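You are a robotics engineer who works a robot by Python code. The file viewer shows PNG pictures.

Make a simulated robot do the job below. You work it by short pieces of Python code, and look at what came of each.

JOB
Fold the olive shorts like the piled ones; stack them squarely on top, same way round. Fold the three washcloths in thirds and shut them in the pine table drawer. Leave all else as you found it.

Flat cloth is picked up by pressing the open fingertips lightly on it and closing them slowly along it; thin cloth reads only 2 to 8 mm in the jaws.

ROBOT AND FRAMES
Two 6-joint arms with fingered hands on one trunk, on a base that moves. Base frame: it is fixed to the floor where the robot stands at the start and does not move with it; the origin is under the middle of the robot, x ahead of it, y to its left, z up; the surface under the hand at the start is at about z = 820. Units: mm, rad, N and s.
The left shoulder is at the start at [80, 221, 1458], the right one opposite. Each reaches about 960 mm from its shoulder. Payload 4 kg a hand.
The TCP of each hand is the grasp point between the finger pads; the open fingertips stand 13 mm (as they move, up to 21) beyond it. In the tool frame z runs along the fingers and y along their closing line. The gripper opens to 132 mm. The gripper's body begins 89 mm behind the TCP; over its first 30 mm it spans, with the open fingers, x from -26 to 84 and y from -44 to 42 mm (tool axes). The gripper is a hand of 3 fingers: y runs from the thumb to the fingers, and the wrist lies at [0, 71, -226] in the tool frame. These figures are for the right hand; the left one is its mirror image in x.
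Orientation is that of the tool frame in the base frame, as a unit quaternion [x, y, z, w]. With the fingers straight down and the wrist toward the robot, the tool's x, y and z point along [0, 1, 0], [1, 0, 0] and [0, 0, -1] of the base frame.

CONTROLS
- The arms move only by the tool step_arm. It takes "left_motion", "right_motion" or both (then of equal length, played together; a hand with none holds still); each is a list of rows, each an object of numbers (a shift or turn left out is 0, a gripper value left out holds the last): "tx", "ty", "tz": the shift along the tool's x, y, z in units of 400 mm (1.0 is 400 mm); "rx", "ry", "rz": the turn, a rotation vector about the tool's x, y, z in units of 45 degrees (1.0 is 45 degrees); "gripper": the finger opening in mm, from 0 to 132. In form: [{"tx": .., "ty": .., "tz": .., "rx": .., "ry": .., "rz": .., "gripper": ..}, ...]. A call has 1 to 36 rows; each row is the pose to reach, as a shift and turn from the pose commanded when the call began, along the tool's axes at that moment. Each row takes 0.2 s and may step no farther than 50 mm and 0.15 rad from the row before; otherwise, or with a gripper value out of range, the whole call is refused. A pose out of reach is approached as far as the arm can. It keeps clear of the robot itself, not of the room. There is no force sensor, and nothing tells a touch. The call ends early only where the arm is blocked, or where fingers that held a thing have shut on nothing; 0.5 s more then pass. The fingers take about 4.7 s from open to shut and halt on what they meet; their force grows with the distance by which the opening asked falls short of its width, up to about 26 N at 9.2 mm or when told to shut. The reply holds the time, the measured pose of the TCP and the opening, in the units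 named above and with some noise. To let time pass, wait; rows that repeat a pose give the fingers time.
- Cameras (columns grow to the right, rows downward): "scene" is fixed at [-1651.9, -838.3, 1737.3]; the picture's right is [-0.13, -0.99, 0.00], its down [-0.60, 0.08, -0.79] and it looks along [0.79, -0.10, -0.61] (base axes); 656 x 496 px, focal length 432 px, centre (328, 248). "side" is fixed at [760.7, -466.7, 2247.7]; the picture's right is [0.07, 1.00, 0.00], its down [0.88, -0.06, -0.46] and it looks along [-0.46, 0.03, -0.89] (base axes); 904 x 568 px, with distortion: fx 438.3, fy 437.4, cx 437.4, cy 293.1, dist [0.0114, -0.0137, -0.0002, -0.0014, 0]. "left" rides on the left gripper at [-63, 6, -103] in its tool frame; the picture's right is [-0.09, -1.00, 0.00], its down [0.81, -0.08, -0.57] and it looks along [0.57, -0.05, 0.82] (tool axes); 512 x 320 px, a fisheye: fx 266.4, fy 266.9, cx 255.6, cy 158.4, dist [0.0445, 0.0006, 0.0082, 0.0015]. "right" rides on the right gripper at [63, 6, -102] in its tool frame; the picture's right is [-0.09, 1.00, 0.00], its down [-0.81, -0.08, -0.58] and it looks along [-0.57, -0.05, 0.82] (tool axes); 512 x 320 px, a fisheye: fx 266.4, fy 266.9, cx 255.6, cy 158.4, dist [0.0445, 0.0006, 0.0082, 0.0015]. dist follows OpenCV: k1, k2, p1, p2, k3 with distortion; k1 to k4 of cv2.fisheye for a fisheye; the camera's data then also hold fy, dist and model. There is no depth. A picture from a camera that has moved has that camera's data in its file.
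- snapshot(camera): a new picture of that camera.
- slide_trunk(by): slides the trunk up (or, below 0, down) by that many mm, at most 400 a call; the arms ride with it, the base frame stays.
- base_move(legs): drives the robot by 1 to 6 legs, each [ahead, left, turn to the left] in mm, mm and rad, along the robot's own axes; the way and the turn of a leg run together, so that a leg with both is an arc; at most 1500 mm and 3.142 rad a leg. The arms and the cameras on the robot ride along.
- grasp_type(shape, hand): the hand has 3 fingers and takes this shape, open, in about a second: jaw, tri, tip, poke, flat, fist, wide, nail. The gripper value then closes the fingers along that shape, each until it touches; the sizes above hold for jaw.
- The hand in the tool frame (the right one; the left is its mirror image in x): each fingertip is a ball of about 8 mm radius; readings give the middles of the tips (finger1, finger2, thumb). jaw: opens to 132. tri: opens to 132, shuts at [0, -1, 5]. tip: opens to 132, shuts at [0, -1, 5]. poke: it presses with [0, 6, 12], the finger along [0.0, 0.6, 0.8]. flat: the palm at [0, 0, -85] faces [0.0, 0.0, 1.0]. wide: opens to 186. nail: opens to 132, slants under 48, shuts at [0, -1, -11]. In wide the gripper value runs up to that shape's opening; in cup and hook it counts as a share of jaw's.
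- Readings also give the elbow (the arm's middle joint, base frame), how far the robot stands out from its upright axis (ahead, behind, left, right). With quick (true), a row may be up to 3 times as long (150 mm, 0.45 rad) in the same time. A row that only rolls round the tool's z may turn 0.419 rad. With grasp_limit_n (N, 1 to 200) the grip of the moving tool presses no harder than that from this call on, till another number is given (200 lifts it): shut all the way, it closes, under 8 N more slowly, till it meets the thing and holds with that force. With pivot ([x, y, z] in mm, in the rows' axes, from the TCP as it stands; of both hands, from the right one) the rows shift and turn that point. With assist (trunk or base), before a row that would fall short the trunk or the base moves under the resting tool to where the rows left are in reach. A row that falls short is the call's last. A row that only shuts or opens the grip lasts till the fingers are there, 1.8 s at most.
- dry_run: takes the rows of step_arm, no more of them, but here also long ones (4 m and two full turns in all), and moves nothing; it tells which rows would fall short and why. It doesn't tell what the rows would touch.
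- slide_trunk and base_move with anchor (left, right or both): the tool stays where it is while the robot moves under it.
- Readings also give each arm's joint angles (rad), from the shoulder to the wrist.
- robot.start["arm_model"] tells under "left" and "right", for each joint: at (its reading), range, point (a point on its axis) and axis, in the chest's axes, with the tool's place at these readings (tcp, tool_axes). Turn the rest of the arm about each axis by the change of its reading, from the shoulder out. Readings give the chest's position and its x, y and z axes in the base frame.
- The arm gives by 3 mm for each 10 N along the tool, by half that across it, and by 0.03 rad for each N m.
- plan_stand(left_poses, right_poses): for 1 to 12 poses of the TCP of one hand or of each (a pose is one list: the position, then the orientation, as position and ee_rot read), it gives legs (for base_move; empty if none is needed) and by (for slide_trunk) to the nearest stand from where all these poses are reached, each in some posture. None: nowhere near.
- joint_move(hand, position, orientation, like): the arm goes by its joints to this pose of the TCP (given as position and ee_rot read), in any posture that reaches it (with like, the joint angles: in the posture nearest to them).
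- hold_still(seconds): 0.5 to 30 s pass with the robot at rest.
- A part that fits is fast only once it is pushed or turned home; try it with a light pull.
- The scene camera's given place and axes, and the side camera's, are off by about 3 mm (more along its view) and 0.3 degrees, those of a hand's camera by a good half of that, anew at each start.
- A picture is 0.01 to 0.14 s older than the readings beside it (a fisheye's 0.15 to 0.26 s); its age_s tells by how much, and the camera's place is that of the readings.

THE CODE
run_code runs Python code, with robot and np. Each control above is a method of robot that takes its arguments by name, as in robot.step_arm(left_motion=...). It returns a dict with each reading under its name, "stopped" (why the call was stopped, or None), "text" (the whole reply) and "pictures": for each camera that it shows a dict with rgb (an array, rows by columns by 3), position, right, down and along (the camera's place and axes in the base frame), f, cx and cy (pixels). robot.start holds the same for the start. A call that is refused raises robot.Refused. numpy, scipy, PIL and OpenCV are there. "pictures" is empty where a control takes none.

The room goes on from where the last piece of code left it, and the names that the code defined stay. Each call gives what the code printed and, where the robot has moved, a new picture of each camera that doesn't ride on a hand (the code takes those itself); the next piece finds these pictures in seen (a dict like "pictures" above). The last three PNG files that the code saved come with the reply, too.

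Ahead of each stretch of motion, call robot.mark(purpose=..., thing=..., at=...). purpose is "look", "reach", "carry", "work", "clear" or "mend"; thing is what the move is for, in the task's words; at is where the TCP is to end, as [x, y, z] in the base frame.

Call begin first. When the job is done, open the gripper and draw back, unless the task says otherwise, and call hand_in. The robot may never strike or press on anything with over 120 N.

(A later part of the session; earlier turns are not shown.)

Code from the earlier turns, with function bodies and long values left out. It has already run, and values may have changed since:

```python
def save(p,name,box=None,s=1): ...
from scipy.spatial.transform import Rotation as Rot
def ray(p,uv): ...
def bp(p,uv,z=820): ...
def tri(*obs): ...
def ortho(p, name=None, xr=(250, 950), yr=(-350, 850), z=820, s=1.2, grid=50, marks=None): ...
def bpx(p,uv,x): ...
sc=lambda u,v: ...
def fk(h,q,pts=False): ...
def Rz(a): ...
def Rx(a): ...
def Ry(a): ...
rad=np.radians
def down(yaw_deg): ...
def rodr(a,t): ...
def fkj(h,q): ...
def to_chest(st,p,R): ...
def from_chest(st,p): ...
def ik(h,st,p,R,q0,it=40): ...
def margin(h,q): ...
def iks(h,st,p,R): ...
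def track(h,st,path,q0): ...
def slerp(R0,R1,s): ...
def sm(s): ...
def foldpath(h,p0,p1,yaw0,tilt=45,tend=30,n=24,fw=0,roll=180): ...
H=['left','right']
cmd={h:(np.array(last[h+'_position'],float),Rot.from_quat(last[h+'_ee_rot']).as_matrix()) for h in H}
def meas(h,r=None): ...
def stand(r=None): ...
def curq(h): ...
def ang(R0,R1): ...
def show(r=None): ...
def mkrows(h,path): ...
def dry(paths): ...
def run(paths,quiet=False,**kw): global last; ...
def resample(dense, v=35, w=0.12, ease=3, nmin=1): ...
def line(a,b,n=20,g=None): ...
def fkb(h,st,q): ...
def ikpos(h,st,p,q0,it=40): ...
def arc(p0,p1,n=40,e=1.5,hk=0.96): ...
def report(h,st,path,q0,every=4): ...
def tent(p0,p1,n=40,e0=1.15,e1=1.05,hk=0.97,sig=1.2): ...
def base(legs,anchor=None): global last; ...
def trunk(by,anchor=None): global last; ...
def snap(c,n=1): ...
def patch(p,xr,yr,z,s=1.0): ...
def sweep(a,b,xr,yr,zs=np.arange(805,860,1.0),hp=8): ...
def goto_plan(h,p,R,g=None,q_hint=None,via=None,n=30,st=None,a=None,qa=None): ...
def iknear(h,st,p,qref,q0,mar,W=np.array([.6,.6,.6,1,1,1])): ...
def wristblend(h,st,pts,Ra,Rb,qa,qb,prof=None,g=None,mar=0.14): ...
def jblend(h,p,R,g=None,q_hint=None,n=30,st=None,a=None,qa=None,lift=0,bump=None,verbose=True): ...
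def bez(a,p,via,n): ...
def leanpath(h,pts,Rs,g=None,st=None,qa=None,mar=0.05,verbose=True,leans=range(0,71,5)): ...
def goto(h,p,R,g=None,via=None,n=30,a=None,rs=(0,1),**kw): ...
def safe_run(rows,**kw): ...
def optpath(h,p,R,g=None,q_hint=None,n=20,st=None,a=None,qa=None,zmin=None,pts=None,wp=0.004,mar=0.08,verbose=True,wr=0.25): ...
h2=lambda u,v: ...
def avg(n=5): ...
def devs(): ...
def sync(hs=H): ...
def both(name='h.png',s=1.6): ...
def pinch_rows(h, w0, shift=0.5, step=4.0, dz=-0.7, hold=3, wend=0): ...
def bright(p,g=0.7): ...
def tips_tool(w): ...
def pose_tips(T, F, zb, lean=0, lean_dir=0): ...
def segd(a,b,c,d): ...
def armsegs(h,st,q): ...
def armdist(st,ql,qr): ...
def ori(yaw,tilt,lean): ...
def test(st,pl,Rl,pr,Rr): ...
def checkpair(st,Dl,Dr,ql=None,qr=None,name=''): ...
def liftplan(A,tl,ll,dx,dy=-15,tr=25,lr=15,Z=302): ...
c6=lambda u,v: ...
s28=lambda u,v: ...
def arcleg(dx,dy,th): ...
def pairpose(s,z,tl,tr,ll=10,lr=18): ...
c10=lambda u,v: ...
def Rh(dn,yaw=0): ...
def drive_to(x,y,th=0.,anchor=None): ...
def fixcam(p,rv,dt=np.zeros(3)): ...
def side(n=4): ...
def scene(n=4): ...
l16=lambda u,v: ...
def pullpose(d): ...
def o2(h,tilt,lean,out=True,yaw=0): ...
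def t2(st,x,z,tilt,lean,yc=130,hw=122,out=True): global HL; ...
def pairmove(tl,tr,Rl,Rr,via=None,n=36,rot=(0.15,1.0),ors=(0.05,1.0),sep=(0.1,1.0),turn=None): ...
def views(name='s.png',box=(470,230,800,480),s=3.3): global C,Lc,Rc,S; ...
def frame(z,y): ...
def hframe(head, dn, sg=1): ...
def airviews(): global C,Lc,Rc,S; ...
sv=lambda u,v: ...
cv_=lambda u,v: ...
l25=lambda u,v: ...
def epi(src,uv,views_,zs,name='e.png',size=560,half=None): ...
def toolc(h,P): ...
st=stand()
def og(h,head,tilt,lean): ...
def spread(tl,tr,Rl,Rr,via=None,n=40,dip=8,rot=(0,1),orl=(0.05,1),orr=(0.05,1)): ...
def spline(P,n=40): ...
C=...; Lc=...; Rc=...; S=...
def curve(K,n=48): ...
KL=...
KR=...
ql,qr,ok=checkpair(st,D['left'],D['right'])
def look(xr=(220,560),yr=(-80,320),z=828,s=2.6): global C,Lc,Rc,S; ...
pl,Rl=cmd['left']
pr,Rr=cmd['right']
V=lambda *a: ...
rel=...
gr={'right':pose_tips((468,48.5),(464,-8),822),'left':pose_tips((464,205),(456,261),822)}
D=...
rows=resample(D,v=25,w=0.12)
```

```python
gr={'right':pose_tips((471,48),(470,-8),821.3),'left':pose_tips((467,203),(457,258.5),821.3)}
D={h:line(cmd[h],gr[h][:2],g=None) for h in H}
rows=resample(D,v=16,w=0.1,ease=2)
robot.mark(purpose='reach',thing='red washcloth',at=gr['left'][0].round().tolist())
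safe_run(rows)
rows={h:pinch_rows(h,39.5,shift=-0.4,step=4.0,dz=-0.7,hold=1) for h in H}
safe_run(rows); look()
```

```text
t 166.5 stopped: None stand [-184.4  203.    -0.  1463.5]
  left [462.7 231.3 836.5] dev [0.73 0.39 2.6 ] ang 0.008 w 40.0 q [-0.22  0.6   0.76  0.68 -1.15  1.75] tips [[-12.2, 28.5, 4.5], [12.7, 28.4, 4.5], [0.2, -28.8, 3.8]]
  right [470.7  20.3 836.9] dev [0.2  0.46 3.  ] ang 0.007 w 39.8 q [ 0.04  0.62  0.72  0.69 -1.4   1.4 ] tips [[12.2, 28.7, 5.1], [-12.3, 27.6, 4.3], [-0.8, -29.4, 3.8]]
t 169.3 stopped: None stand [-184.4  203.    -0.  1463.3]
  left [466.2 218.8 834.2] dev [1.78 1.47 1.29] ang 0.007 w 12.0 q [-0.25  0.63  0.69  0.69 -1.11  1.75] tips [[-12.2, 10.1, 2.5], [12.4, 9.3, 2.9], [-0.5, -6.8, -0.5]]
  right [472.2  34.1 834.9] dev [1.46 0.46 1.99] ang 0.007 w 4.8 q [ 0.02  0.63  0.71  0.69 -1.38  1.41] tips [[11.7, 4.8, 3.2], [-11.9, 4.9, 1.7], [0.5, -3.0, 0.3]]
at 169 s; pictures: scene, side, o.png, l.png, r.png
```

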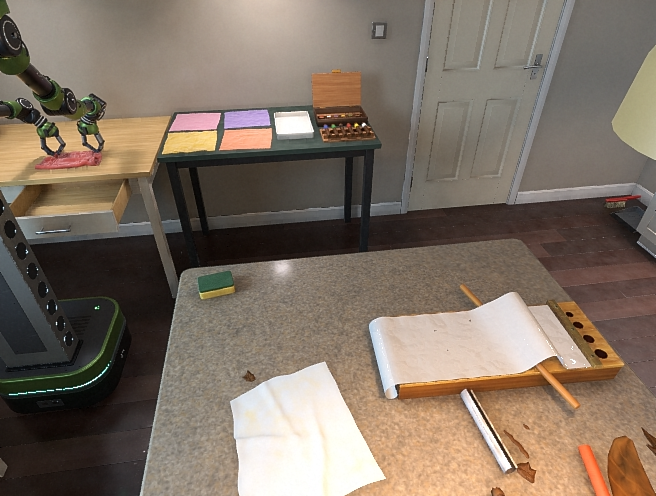

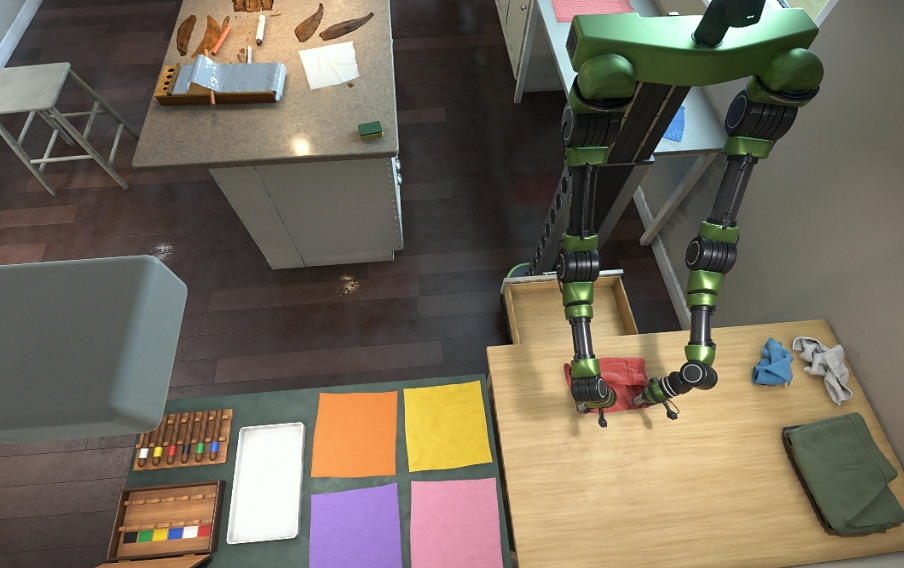

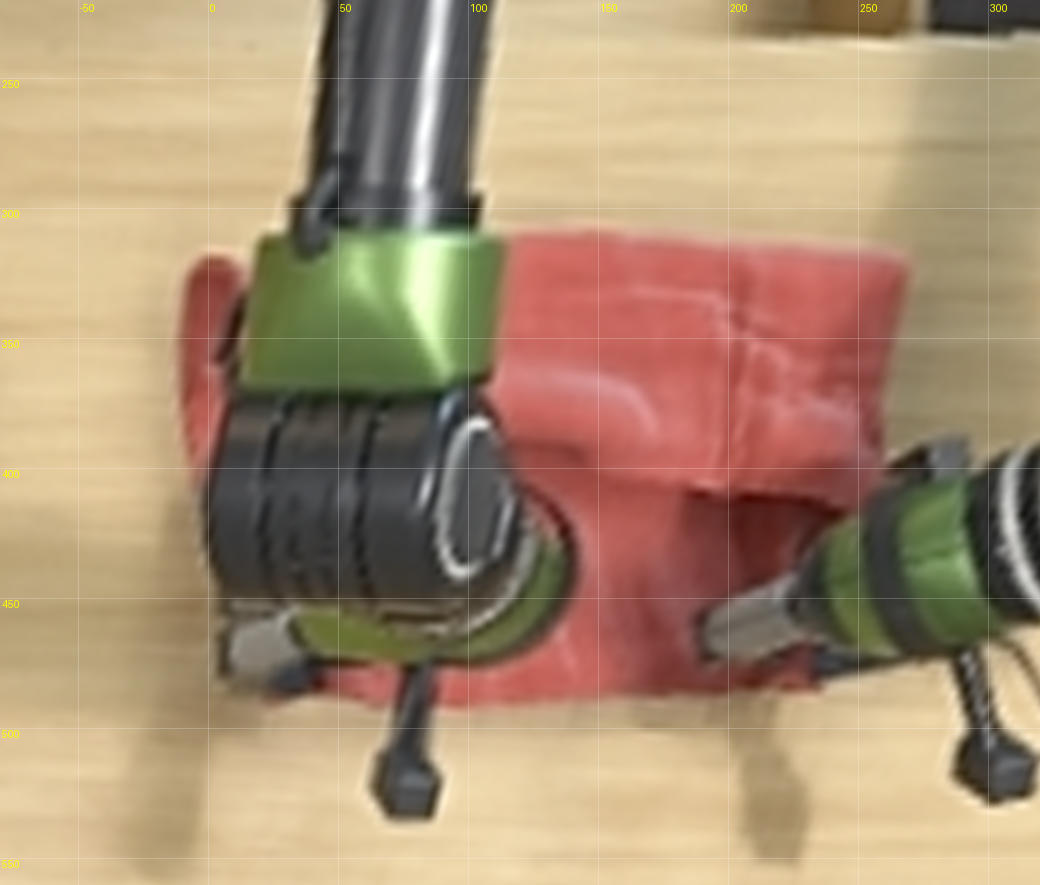

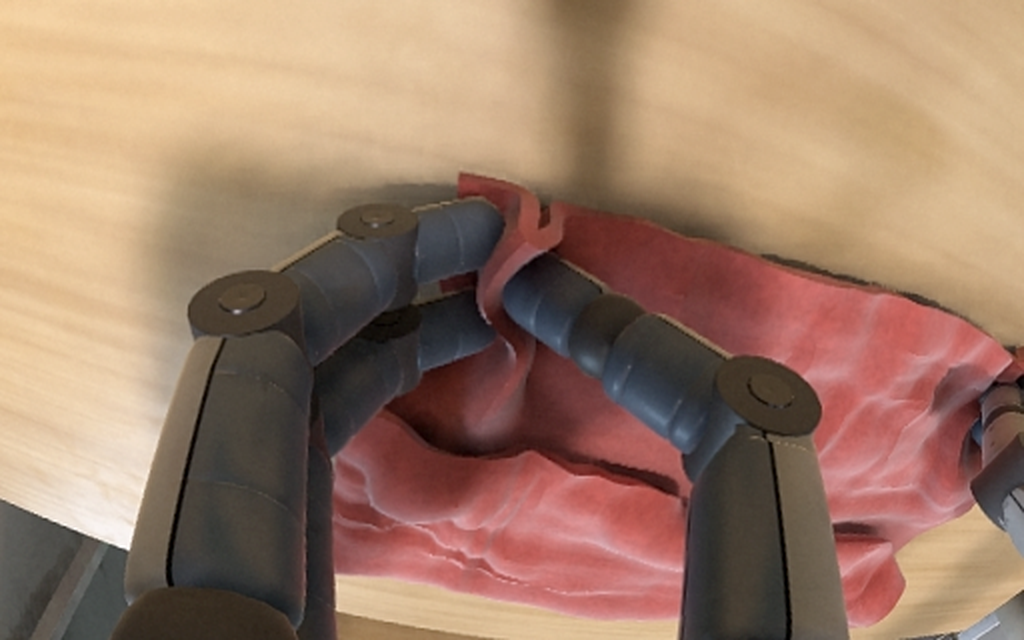

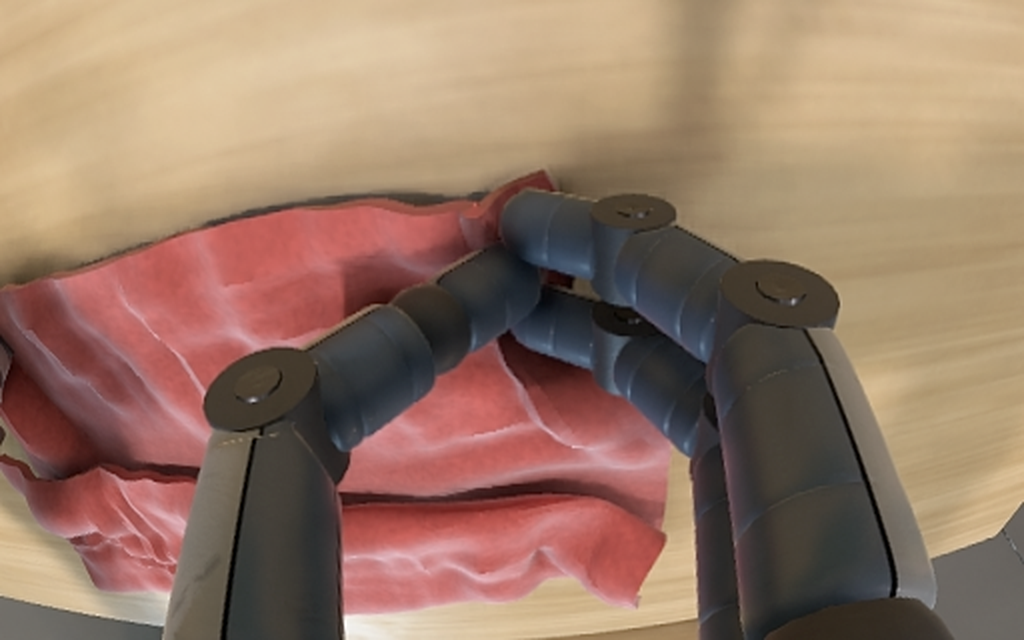

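```python
save(bright(Rc,.7),'z.png',(180,60,330,200),7); save(bright(Lc,.7),'y.png',(400,130,512,270),7); ortho(bright(Rc,.8),'r.png',(380,520),(-50,200),z=825,s=4.5)
```

```text
at 169 s; pictures: z.png, y.png, r.png
```

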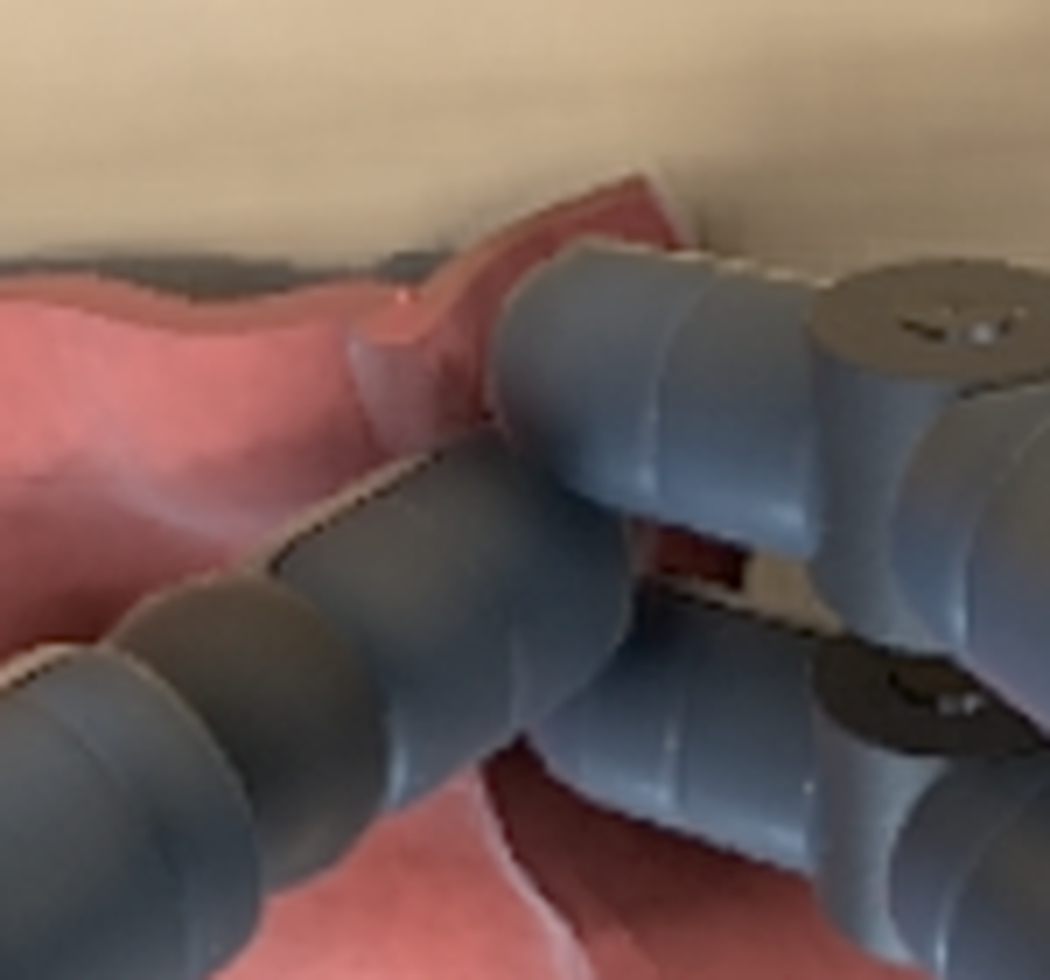

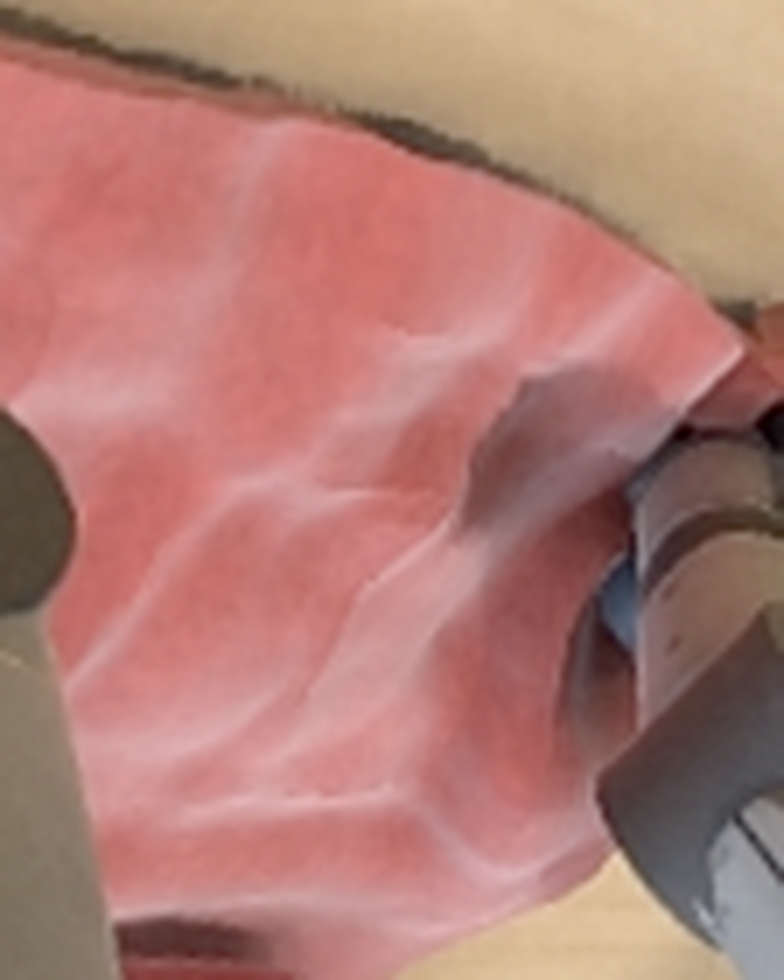

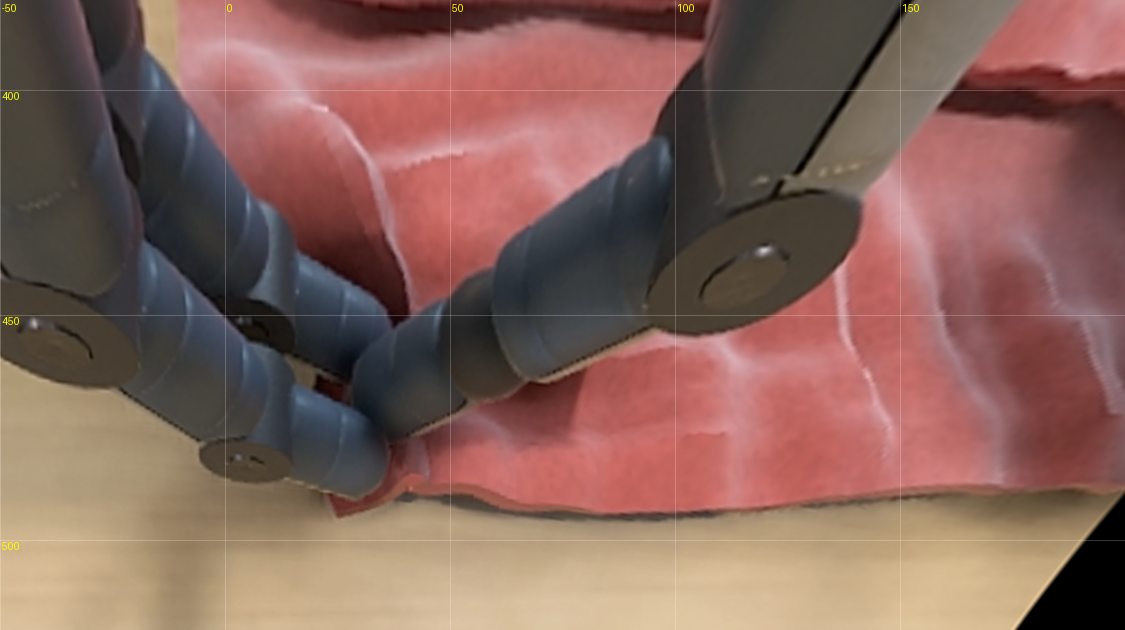

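```python
def pose_tb(T,F,zb,tb=1.2,**kw):
    p,R,w=pose_tips(T,F,zb,**kw); t=tips_tool(w); Fm=(t[0]+t[1])/2; piv=p+R@Fm
    ax=np.cross(R[:,1],[0,0,1.]); ax/=np.linalg.norm(ax); Q=Rot.from_rotvec(ax*tb/(w+16.5)).as_matrix()
    R2=Q@R; return piv-R2@Fm,R2,w
p,R,w=pose_tb((471,92),(471,31),821.5,1.3); print(p,w,(p+tips_tool(w)@R.T).round(1))
p0,R0=cmd['right']
rows=[(p0+V(0,1,7),R0,6.),(p0+V(0,8,13),slerp(R0,R,.4),20.),(p0+V(0,17,15),slerp(R0,R,.8),34.),(p+V(0,-1,14),R,w),(p+V(0,0,10),R,w),(p+V(0,0,4),R,w),(p,R,w),(p,R,w)]
robot.mark(purpose='mend',thing='red washcloth',at=p.round().tolist())
safe_run({'right':rows})
safe_run({'right':pinch_rows('right',w,shift=0.3,step=4.0,dz=-0.7,hold=1)}); look()
```

```text
[471.    61.43 833.46] 44.5 [[483.   31.  829.5]
 [459.   31.  829.5]
 [471.   92.  828.2]]
t 171.4 stopped: None stand [-184.4  203.    -0.  1463.4]
  left [466.2 218.7 834.4] dev [1.78 1.37 1.49] ang 0.007 w 11.8 q [-0.25  0.63  0.69  0.69 -1.11  1.74] tips [[-12.2, 10.1, 2.5], [12.4, 9.3, 2.9], [-0.5, -6.8, -0.5]]
  right [472.   62.9 837. ] dev [1.   1.47 3.54] ang 0.008 w 44.8 q [-0.03  0.63  0.7   0.68 -1.36  1.44] tips [[12.8, 30.0, 5.2], [-11.8, 30.2, 4.6], [-0.1, -29.6, 4.2]]
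t 174.2 stopped: None stand [-184.4  203.    -0.  1463.3]
  left [466.6 217.7 834.5] dev [2.18 0.37 1.59] ang 0.006 w 11.5 q [-0.25  0.63  0.69  0.69 -1.11  1.75] tips [[-12.2, 10.1, 2.5], [12.4, 9.3, 2.9], [-0.5, -6.8, -0.5]]
  right [471.8  52.3 834.1] dev [0.8  2.71 0.86] ang 0.004 w 14.0 q [-0.02  0.63  0.69  0.68 -1.37  1.43] tips [[12.4, 8.0, 2.7], [-11.8, 7.5, 1.2], [0.1, -8.0, 0.3]]
at 174 s; pictures: scene, side, o.png, l.png, r.png
```

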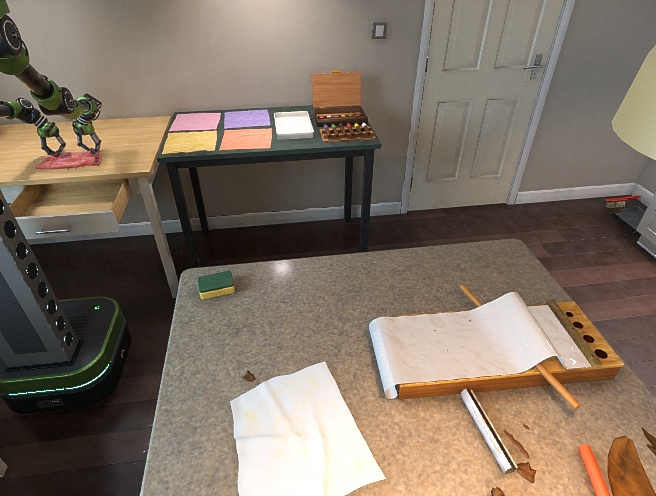

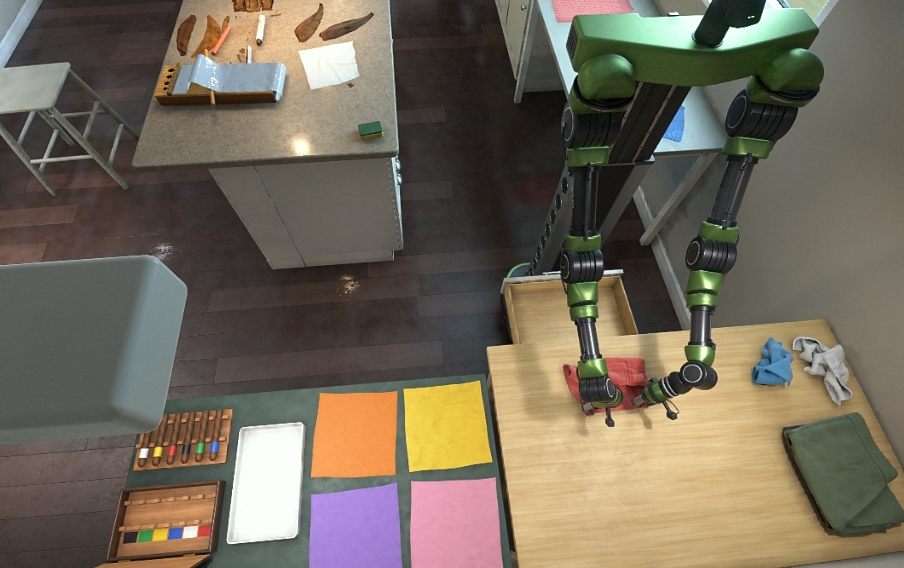

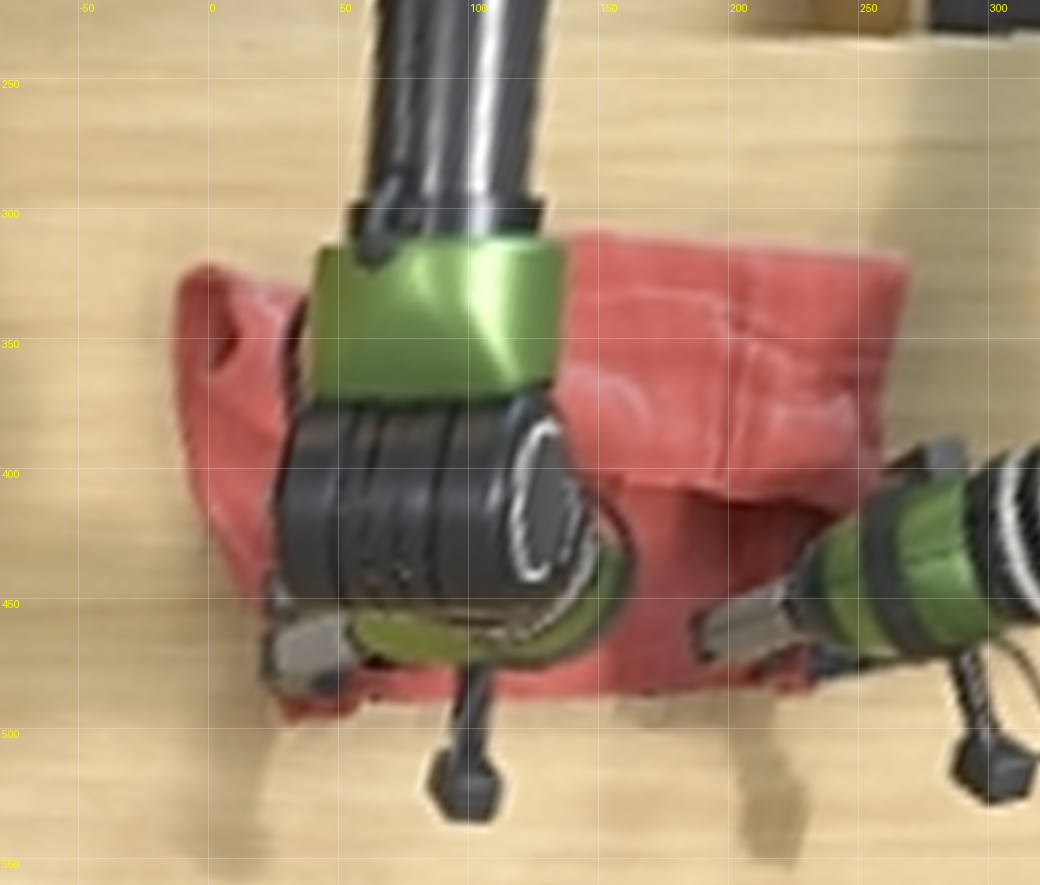

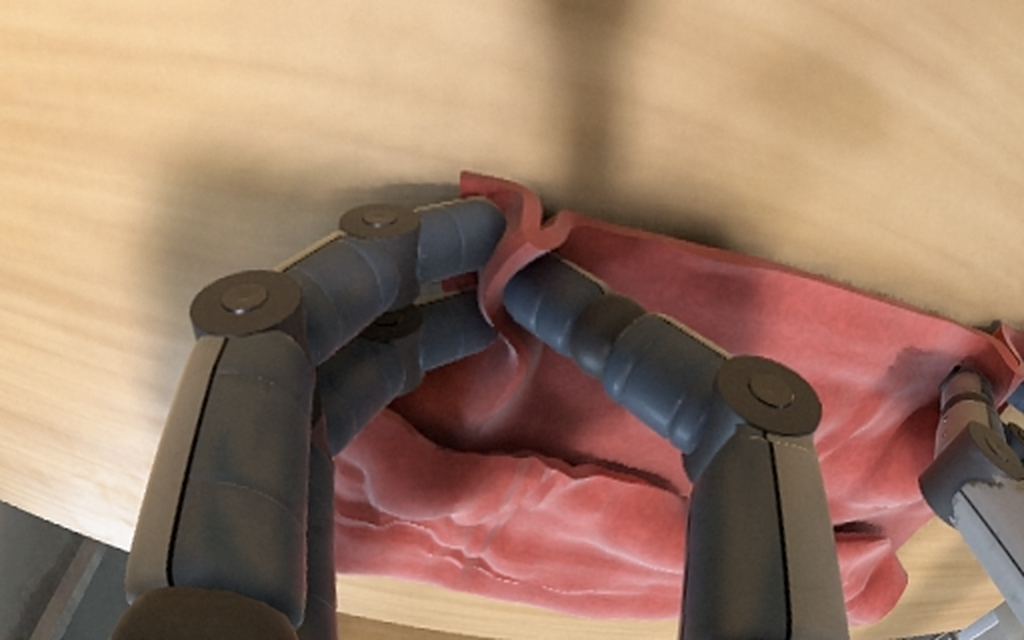

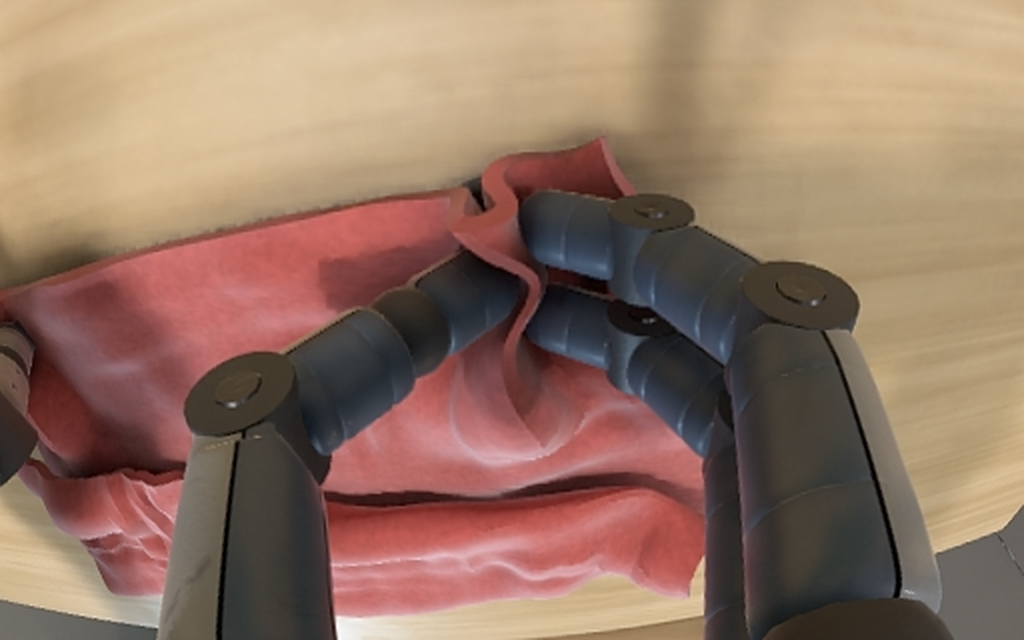

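```python
def foldpath(h,end,apexz,lean_end=78,n=40):
    p0,R0=cmd[h]; end=np.array(end,float); out=[]
    K=[(0,p0[2],0),(.13,p0[2]+.45*(apexz-p0[2]),.10),(.31,p0[2]+.85*(apexz-p0[2]),.30),(.52,apexz,.55),(.71,end[2]+.76*(apexz-end[2]),.78),(.88,end[2]+.3*(apexz-end[2]),.94),(1,end[2],1)]
    for f,z,l in curve(K,n):
        p=p0+(end-p0)*f; p[2]=z
        out.append((p,Ry(-rad(lean_end*l))@R0,None))
    return out
D={'left':foldpath('left',(354,219,855),885),'right':foldpath('right',(343,51,855),887)}
ql,qr,ok=checkpair(st,D['left'],D['right']); print(ql,qr)
for h,q in (('left',ql),('right',qr)):
    print(h,[np.round(np.array(s)).tolist() for s in armsegs(h,st,q)])
rows=resample(D,v=18,w=0.11); print(len(rows['left'])); print(dry(rows))
```

```text
errL 0.006 errR 0.001 marL [1.32 1.   0.69 0.   0.85 1.18] marR [1.83 0.87 0.68 0.95 0.58 1.52] dist 161
[-0.54 -0.15  1.23  2.86 -0.45 -1.06] [-0.04 -0.28  1.39  1.92 -0.67 -0.42]
left [[[-104.0, 423.0, 1464.0], [-117.0, 432.0, 1087.0]], [[-117.0, 432.0, 1087.0], [126.0, 284.0, 894.0]], [[126.0, 284.0, 894.0], [241.0, 216.0, 879.0]], [[241.0, 216.0, 879.0], [354.0, 219.0, 855.0]]]
right [[[-106.0, -19.0, 1464.0], [-172.0, -21.0, 1093.0]], [[-172.0, -21.0, 1093.0], [116.0, -10.0, 905.0]], [[116.0, -10.0, 905.0], [231.0, 56.0, 879.0]], [[231.0, 56.0, 879.0], [343.0, 51.0, 855.0]]]
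16
every row is in reach
left fingertips at the last pose, as now bent (base frame): [[359.0, 232.0, 864.0], [354.0, 227.0, 841.0], [354.0, 213.0, 856.0]]
right fingertips at the last pose, as now bent (base frame): [[347.0, 44.0, 866.0], [342.0, 44.0, 843.0], [344.0, 60.0, 855.0]]
at 174 s; pictures: scene, side
```

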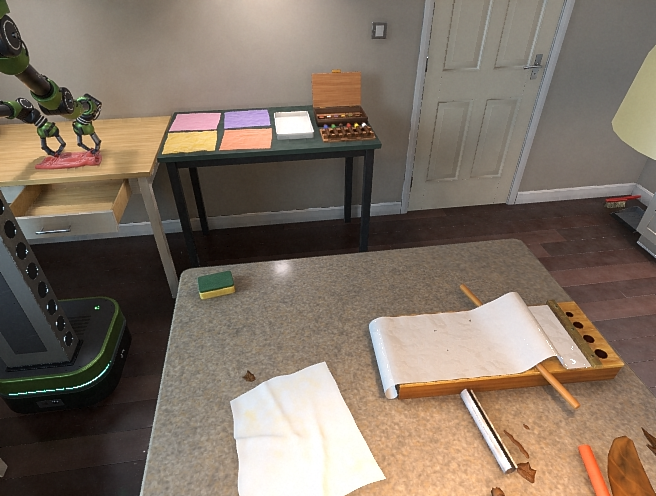

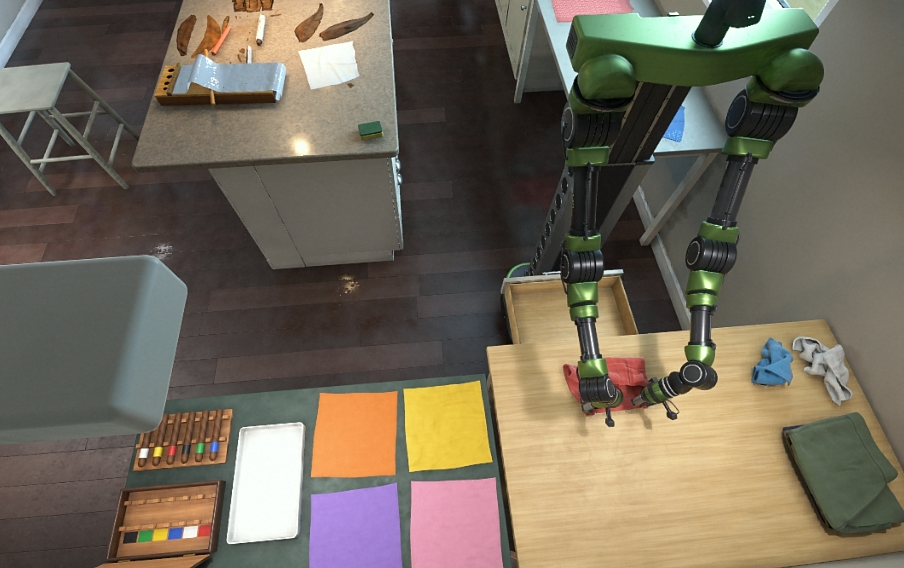

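```python
def foldpath(h,end,apexz,lean_end=76,tilt=15,n=40):
    p0,R0=cmd[h]; end=np.array(end,float); out=[]; sg=1 if h=='right' else -1
    K=[(0,p0[2],0),(.13,p0[2]+.45*(apexz-p0[2]),.10),(.31,p0[2]+.85*(apexz-p0[2]),.30),(.52,apexz,.55),(.71,end[2]+.76*(apexz-end[2]),.78),(.88,end[2]+.3*(apexz-end[2]),.94),(1,end[2],1)]
    for f,z,l in curve(K,n):
        p=p0+(end-p0)*f; p[2]=z
        out.append((p,Ry(-rad(lean_end*l))@Rx(sg*rad(tilt*min(1,l*1.3)))@R0,None))
    return out
D={'left':foldpath('left',(353,217,856),885,tilt=20),'right':foldpath('right',(343,51,856),887,tilt=10)}
ql,qr,ok=checkpair(st,D['left'],D['right']); print(ql,qr)
rows=resample(D,v=18,w=0.11); print(len(rows['left']))
if ok:
    robot.mark(purpose='work',thing='red washcloth',at=[353,217,856])
    safe_run(rows); look()
```

```text
errL 0.001 errR 0.001 marL [1.62 1.02 0.69 0.85 0.85 1.21] marR [1.74 0.9  0.68 1.19 0.57 1.53] dist 161
[-0.25 -0.13  1.22  2.01 -0.86 -0.29] [ 0.13 -0.25  1.38  1.68 -0.96 -0.24]
16
t 178.1 stopped: None stand [-184.3  203.    -0.  1463.2]
  left [353.9 218.5 856. ] dev [0.9 1.5 0. ] ang 0.007 w 10.1 q [-0.24 -0.11  1.19  2.   -0.88 -0.29] tips [[-11.2, 8.9, 4.4], [12.1, 7.1, 2.4], [0.2, -7.1, 0.6]]
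  right [343.3  51.6 856. ] dev [0.3 0.6 0. ] ang 0.002 w 10.9 q [ 0.12 -0.23  1.36  1.68 -0.96 -0.25] tips [[12.3, 9.7, 3.0], [-12.0, 7.8, 2.2], [-0.1, -7.0, 0.3]]
at 178 s; pictures: scene, side, o.png, l.png, r.png
```

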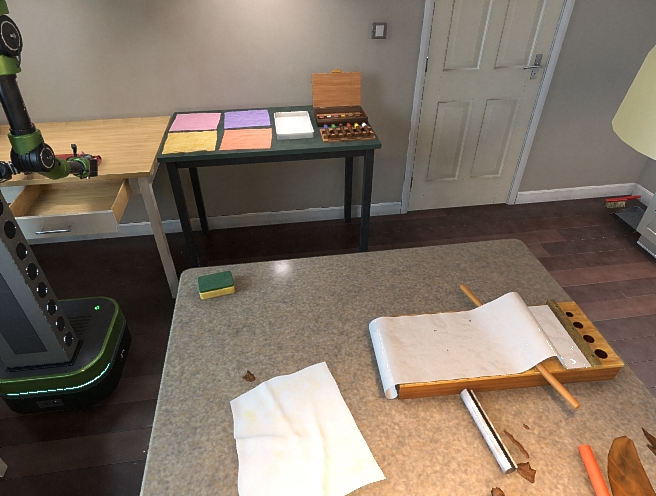

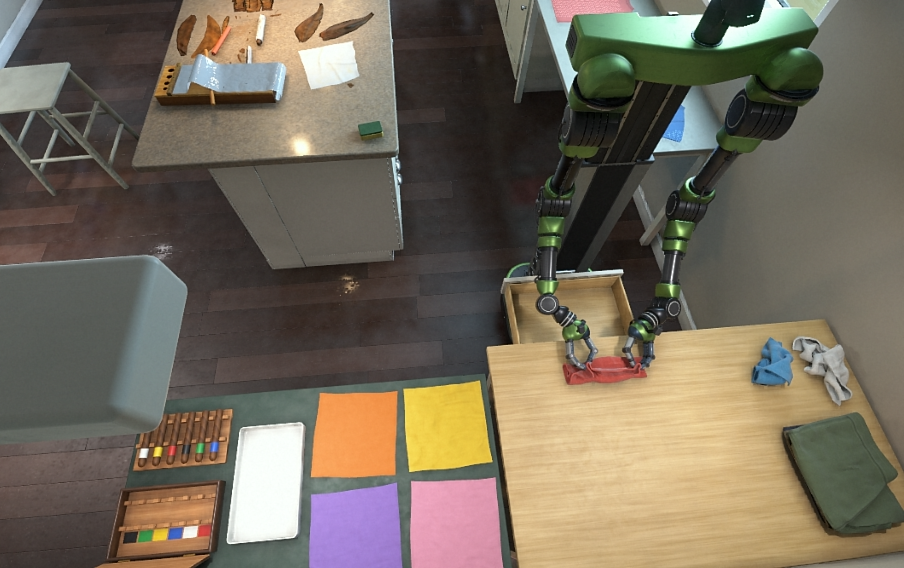

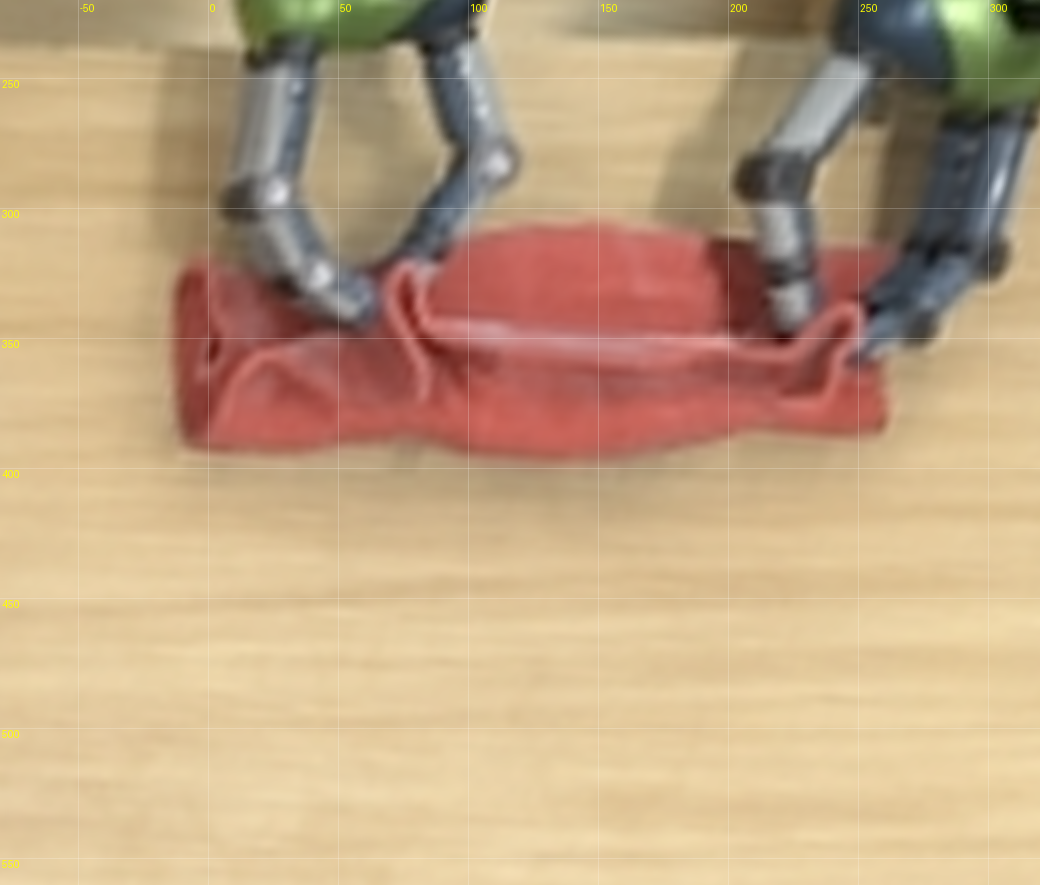

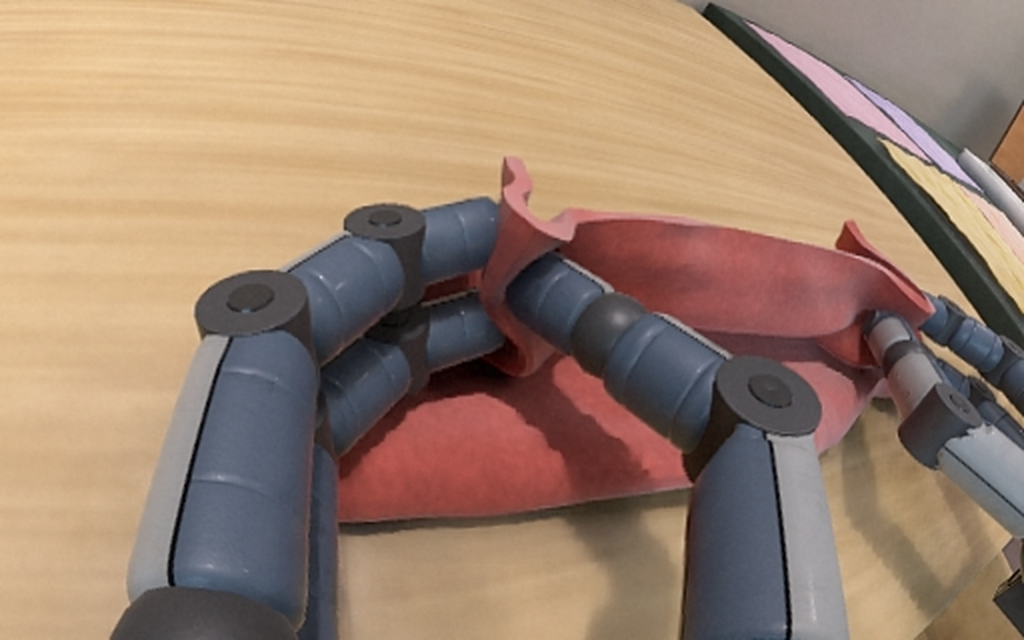

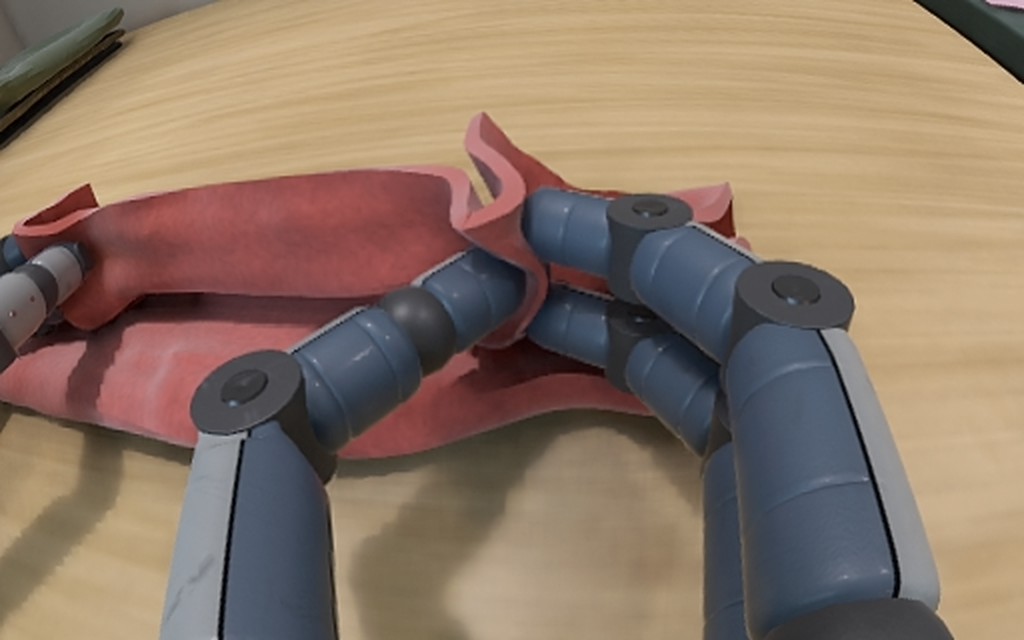

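```python
rel={}
for h in H:
    p,R=cmd[h]; yv=R[:,1].copy(); yv[2]=0
    rel[h]=[(p+V(-3,0,-1)+yv*3,R,20.),(p+V(-6,0,-1)+yv*9,R,34.),(p+V(-10,0,0)+yv*16,R,46.),(p+V(-24,0,2)+yv*20,R,56.)]
hov={'right':(V(325,25,905),og('right',90,0,22)),'left':(V(325,232,905),og('left',90,0,22))}
D={h:goto(h,*hov[h],g=58.,a=rel[h][-1][:2],via=rel[h][-1][0]+V(-50,0,25),rs=(0.15,1)) for h in H}
rows=resample(D,v=22,w=0.12); print(len(rows['left']))
robot.mark(purpose='clear',thing='red washcloth',at=hov['left'][0].tolist())
safe_run({h:rel[h]+rows[h] for h in H}); look(xr=(220,460))
```

```text
left lean 0 err 0.000 q [-0.34 -0.05  1.82  0.57 -1.23  1.73] margins [1.53 0.83 0.71 0.9  0.86 1.35] OK
right lean 0 err 0.001 q [ 0.08 -0.1   1.87  0.73 -1.48  1.39] margins [1.63 0.75 0.65 1.24 0.59 1.69] OK
11
t 181.7 stopped: None stand [-184.4  203.    -0.  1463.2]
  left [324.9 233.8 904.6] dev [-0.1  1.8 -0.4] ang 0.007 w 57.7 q [-0.33 -0.04  1.8   0.57 -1.22  1.72] tips [[-12.2, 37.2, 4.8], [11.8, 38.4, 5.8], [0.3, -37.2, 3.9]]
  right [324.2  25.4 905.3] dev [-0.8  0.4  0.3] ang 0.003 w 57.4 q [ 0.08 -0.09  1.86  0.73 -1.48  1.39] tips [[11.7, 36.5, 4.0], [-11.1, 37.2, 5.9], [0.5, -38.0, 4.2]]
at 182 s; pictures: scene, side, o.png, l.png, r.png
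```

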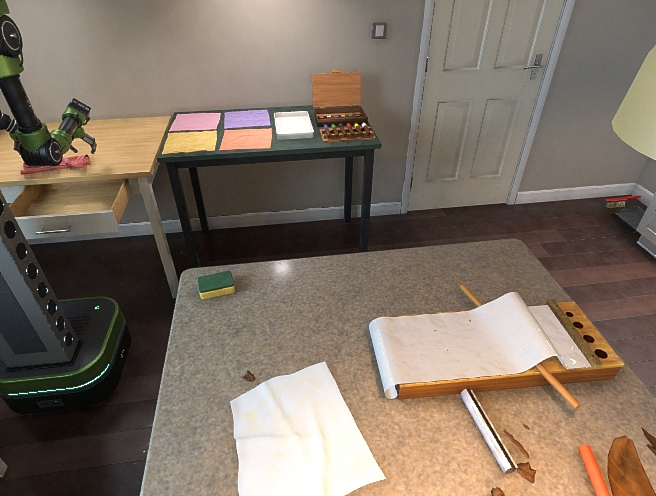

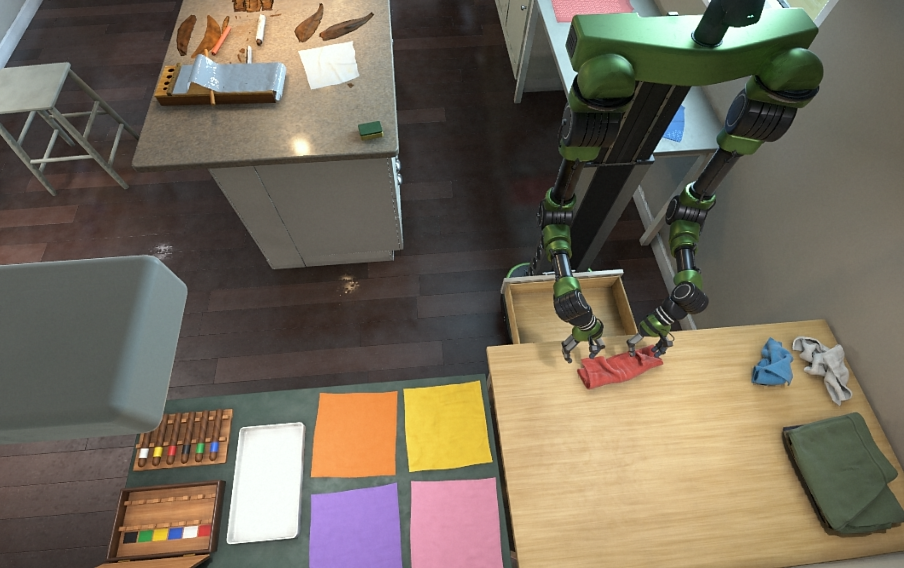

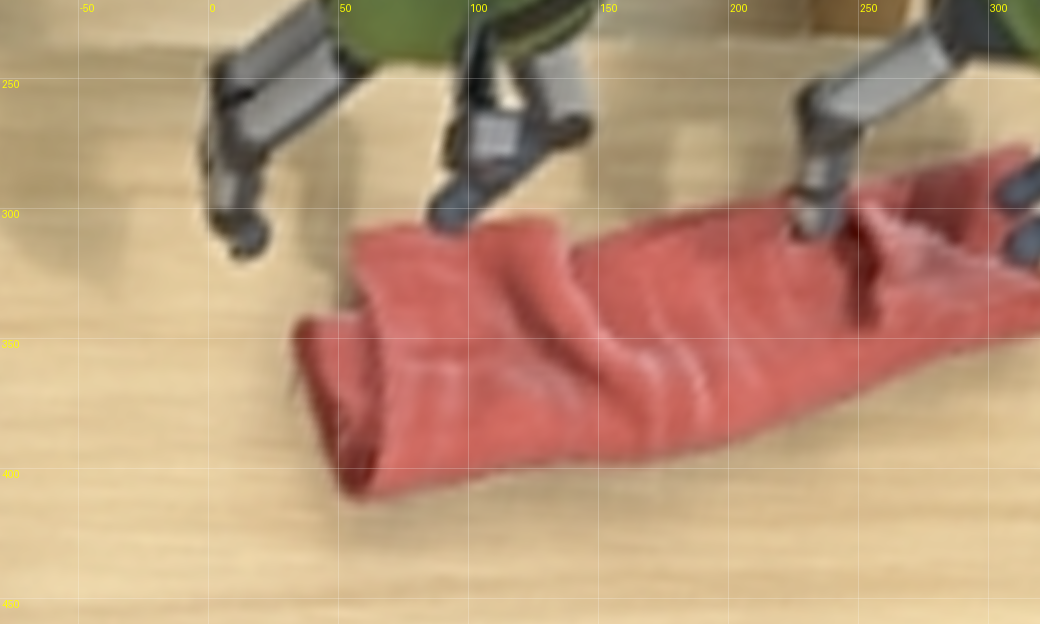

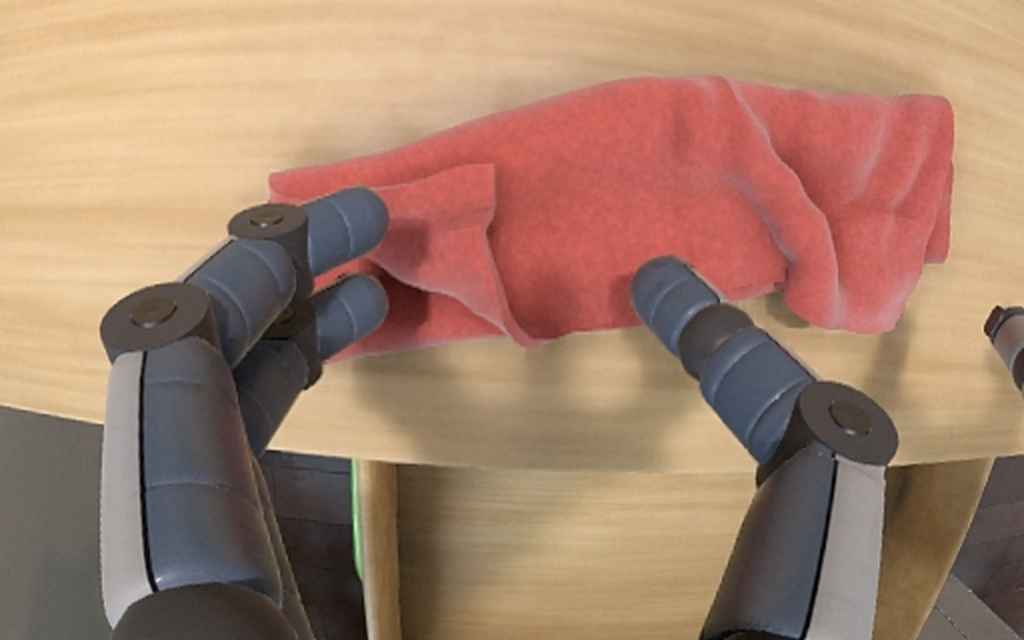

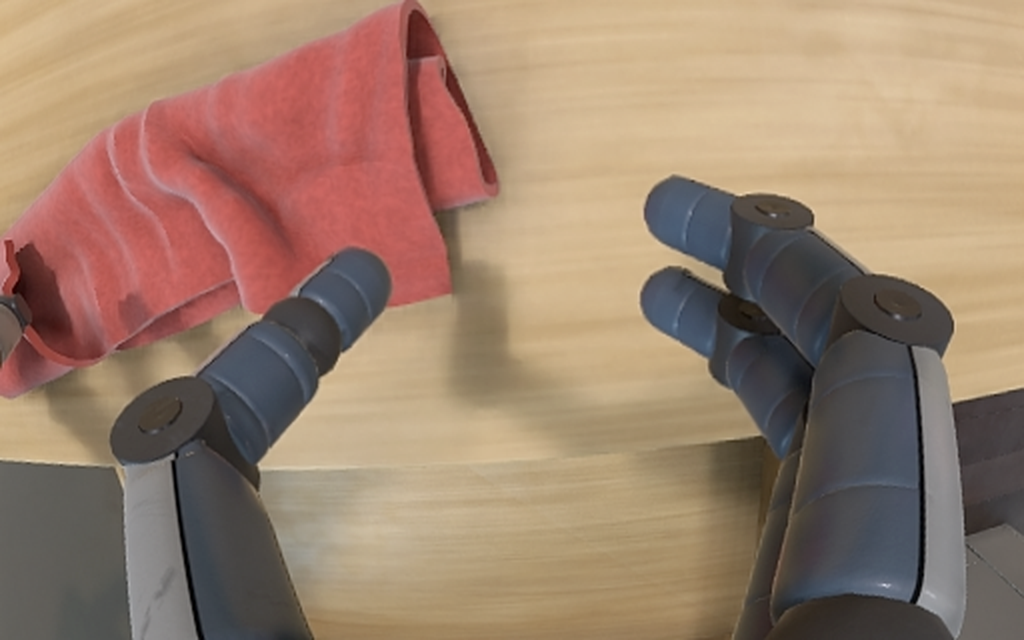

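```python
ortho(bright(Lc,.8),'l.png',(240,440),(0,370),z=836,s=3.2); ortho(bright(Rc,.8),'r.png',(240,440),(0,370),z=836,s=3.2); ortho(bright(S,.8),'o.png',(240,440),(0,370),z=836,s=3.2)
for nm,a,b in [('dogear tip',(493,164),(8,240)),('R hem corner',(893,325),(452,293)),('R fold2 top',(945,97),(410,2)),('R fold1',(947,260),(497,190)),('ridge hem',(783,287),(238,283))]:
    print(nm,tri((Lc,np.array(a)/2-.25),(Rc,np.array(b)/2-.25)))
```

```text
dogear tip (array([355.86, 240.91, 861.57]), [1.3502238229731265, 1.3502238229730745])
R hem corner (array([310.24,  52.79, 825.62]), [0.45476965307183864, 0.4547696530719499])
R fold2 top (array([415.01,  55.44, 842.12]), [1.140996892833995, 1.1409968928341723])
R fold1 (array([345.84,  31.77, 832.08]), [1.0516014332759798, 1.0516014332759736])
ridge hem (array([324.3 , 130.8 , 846.16]), [0.031522920880437386, 0.03152292088054453])
at 182 s; pictures: l.png, r.png, o.png
```

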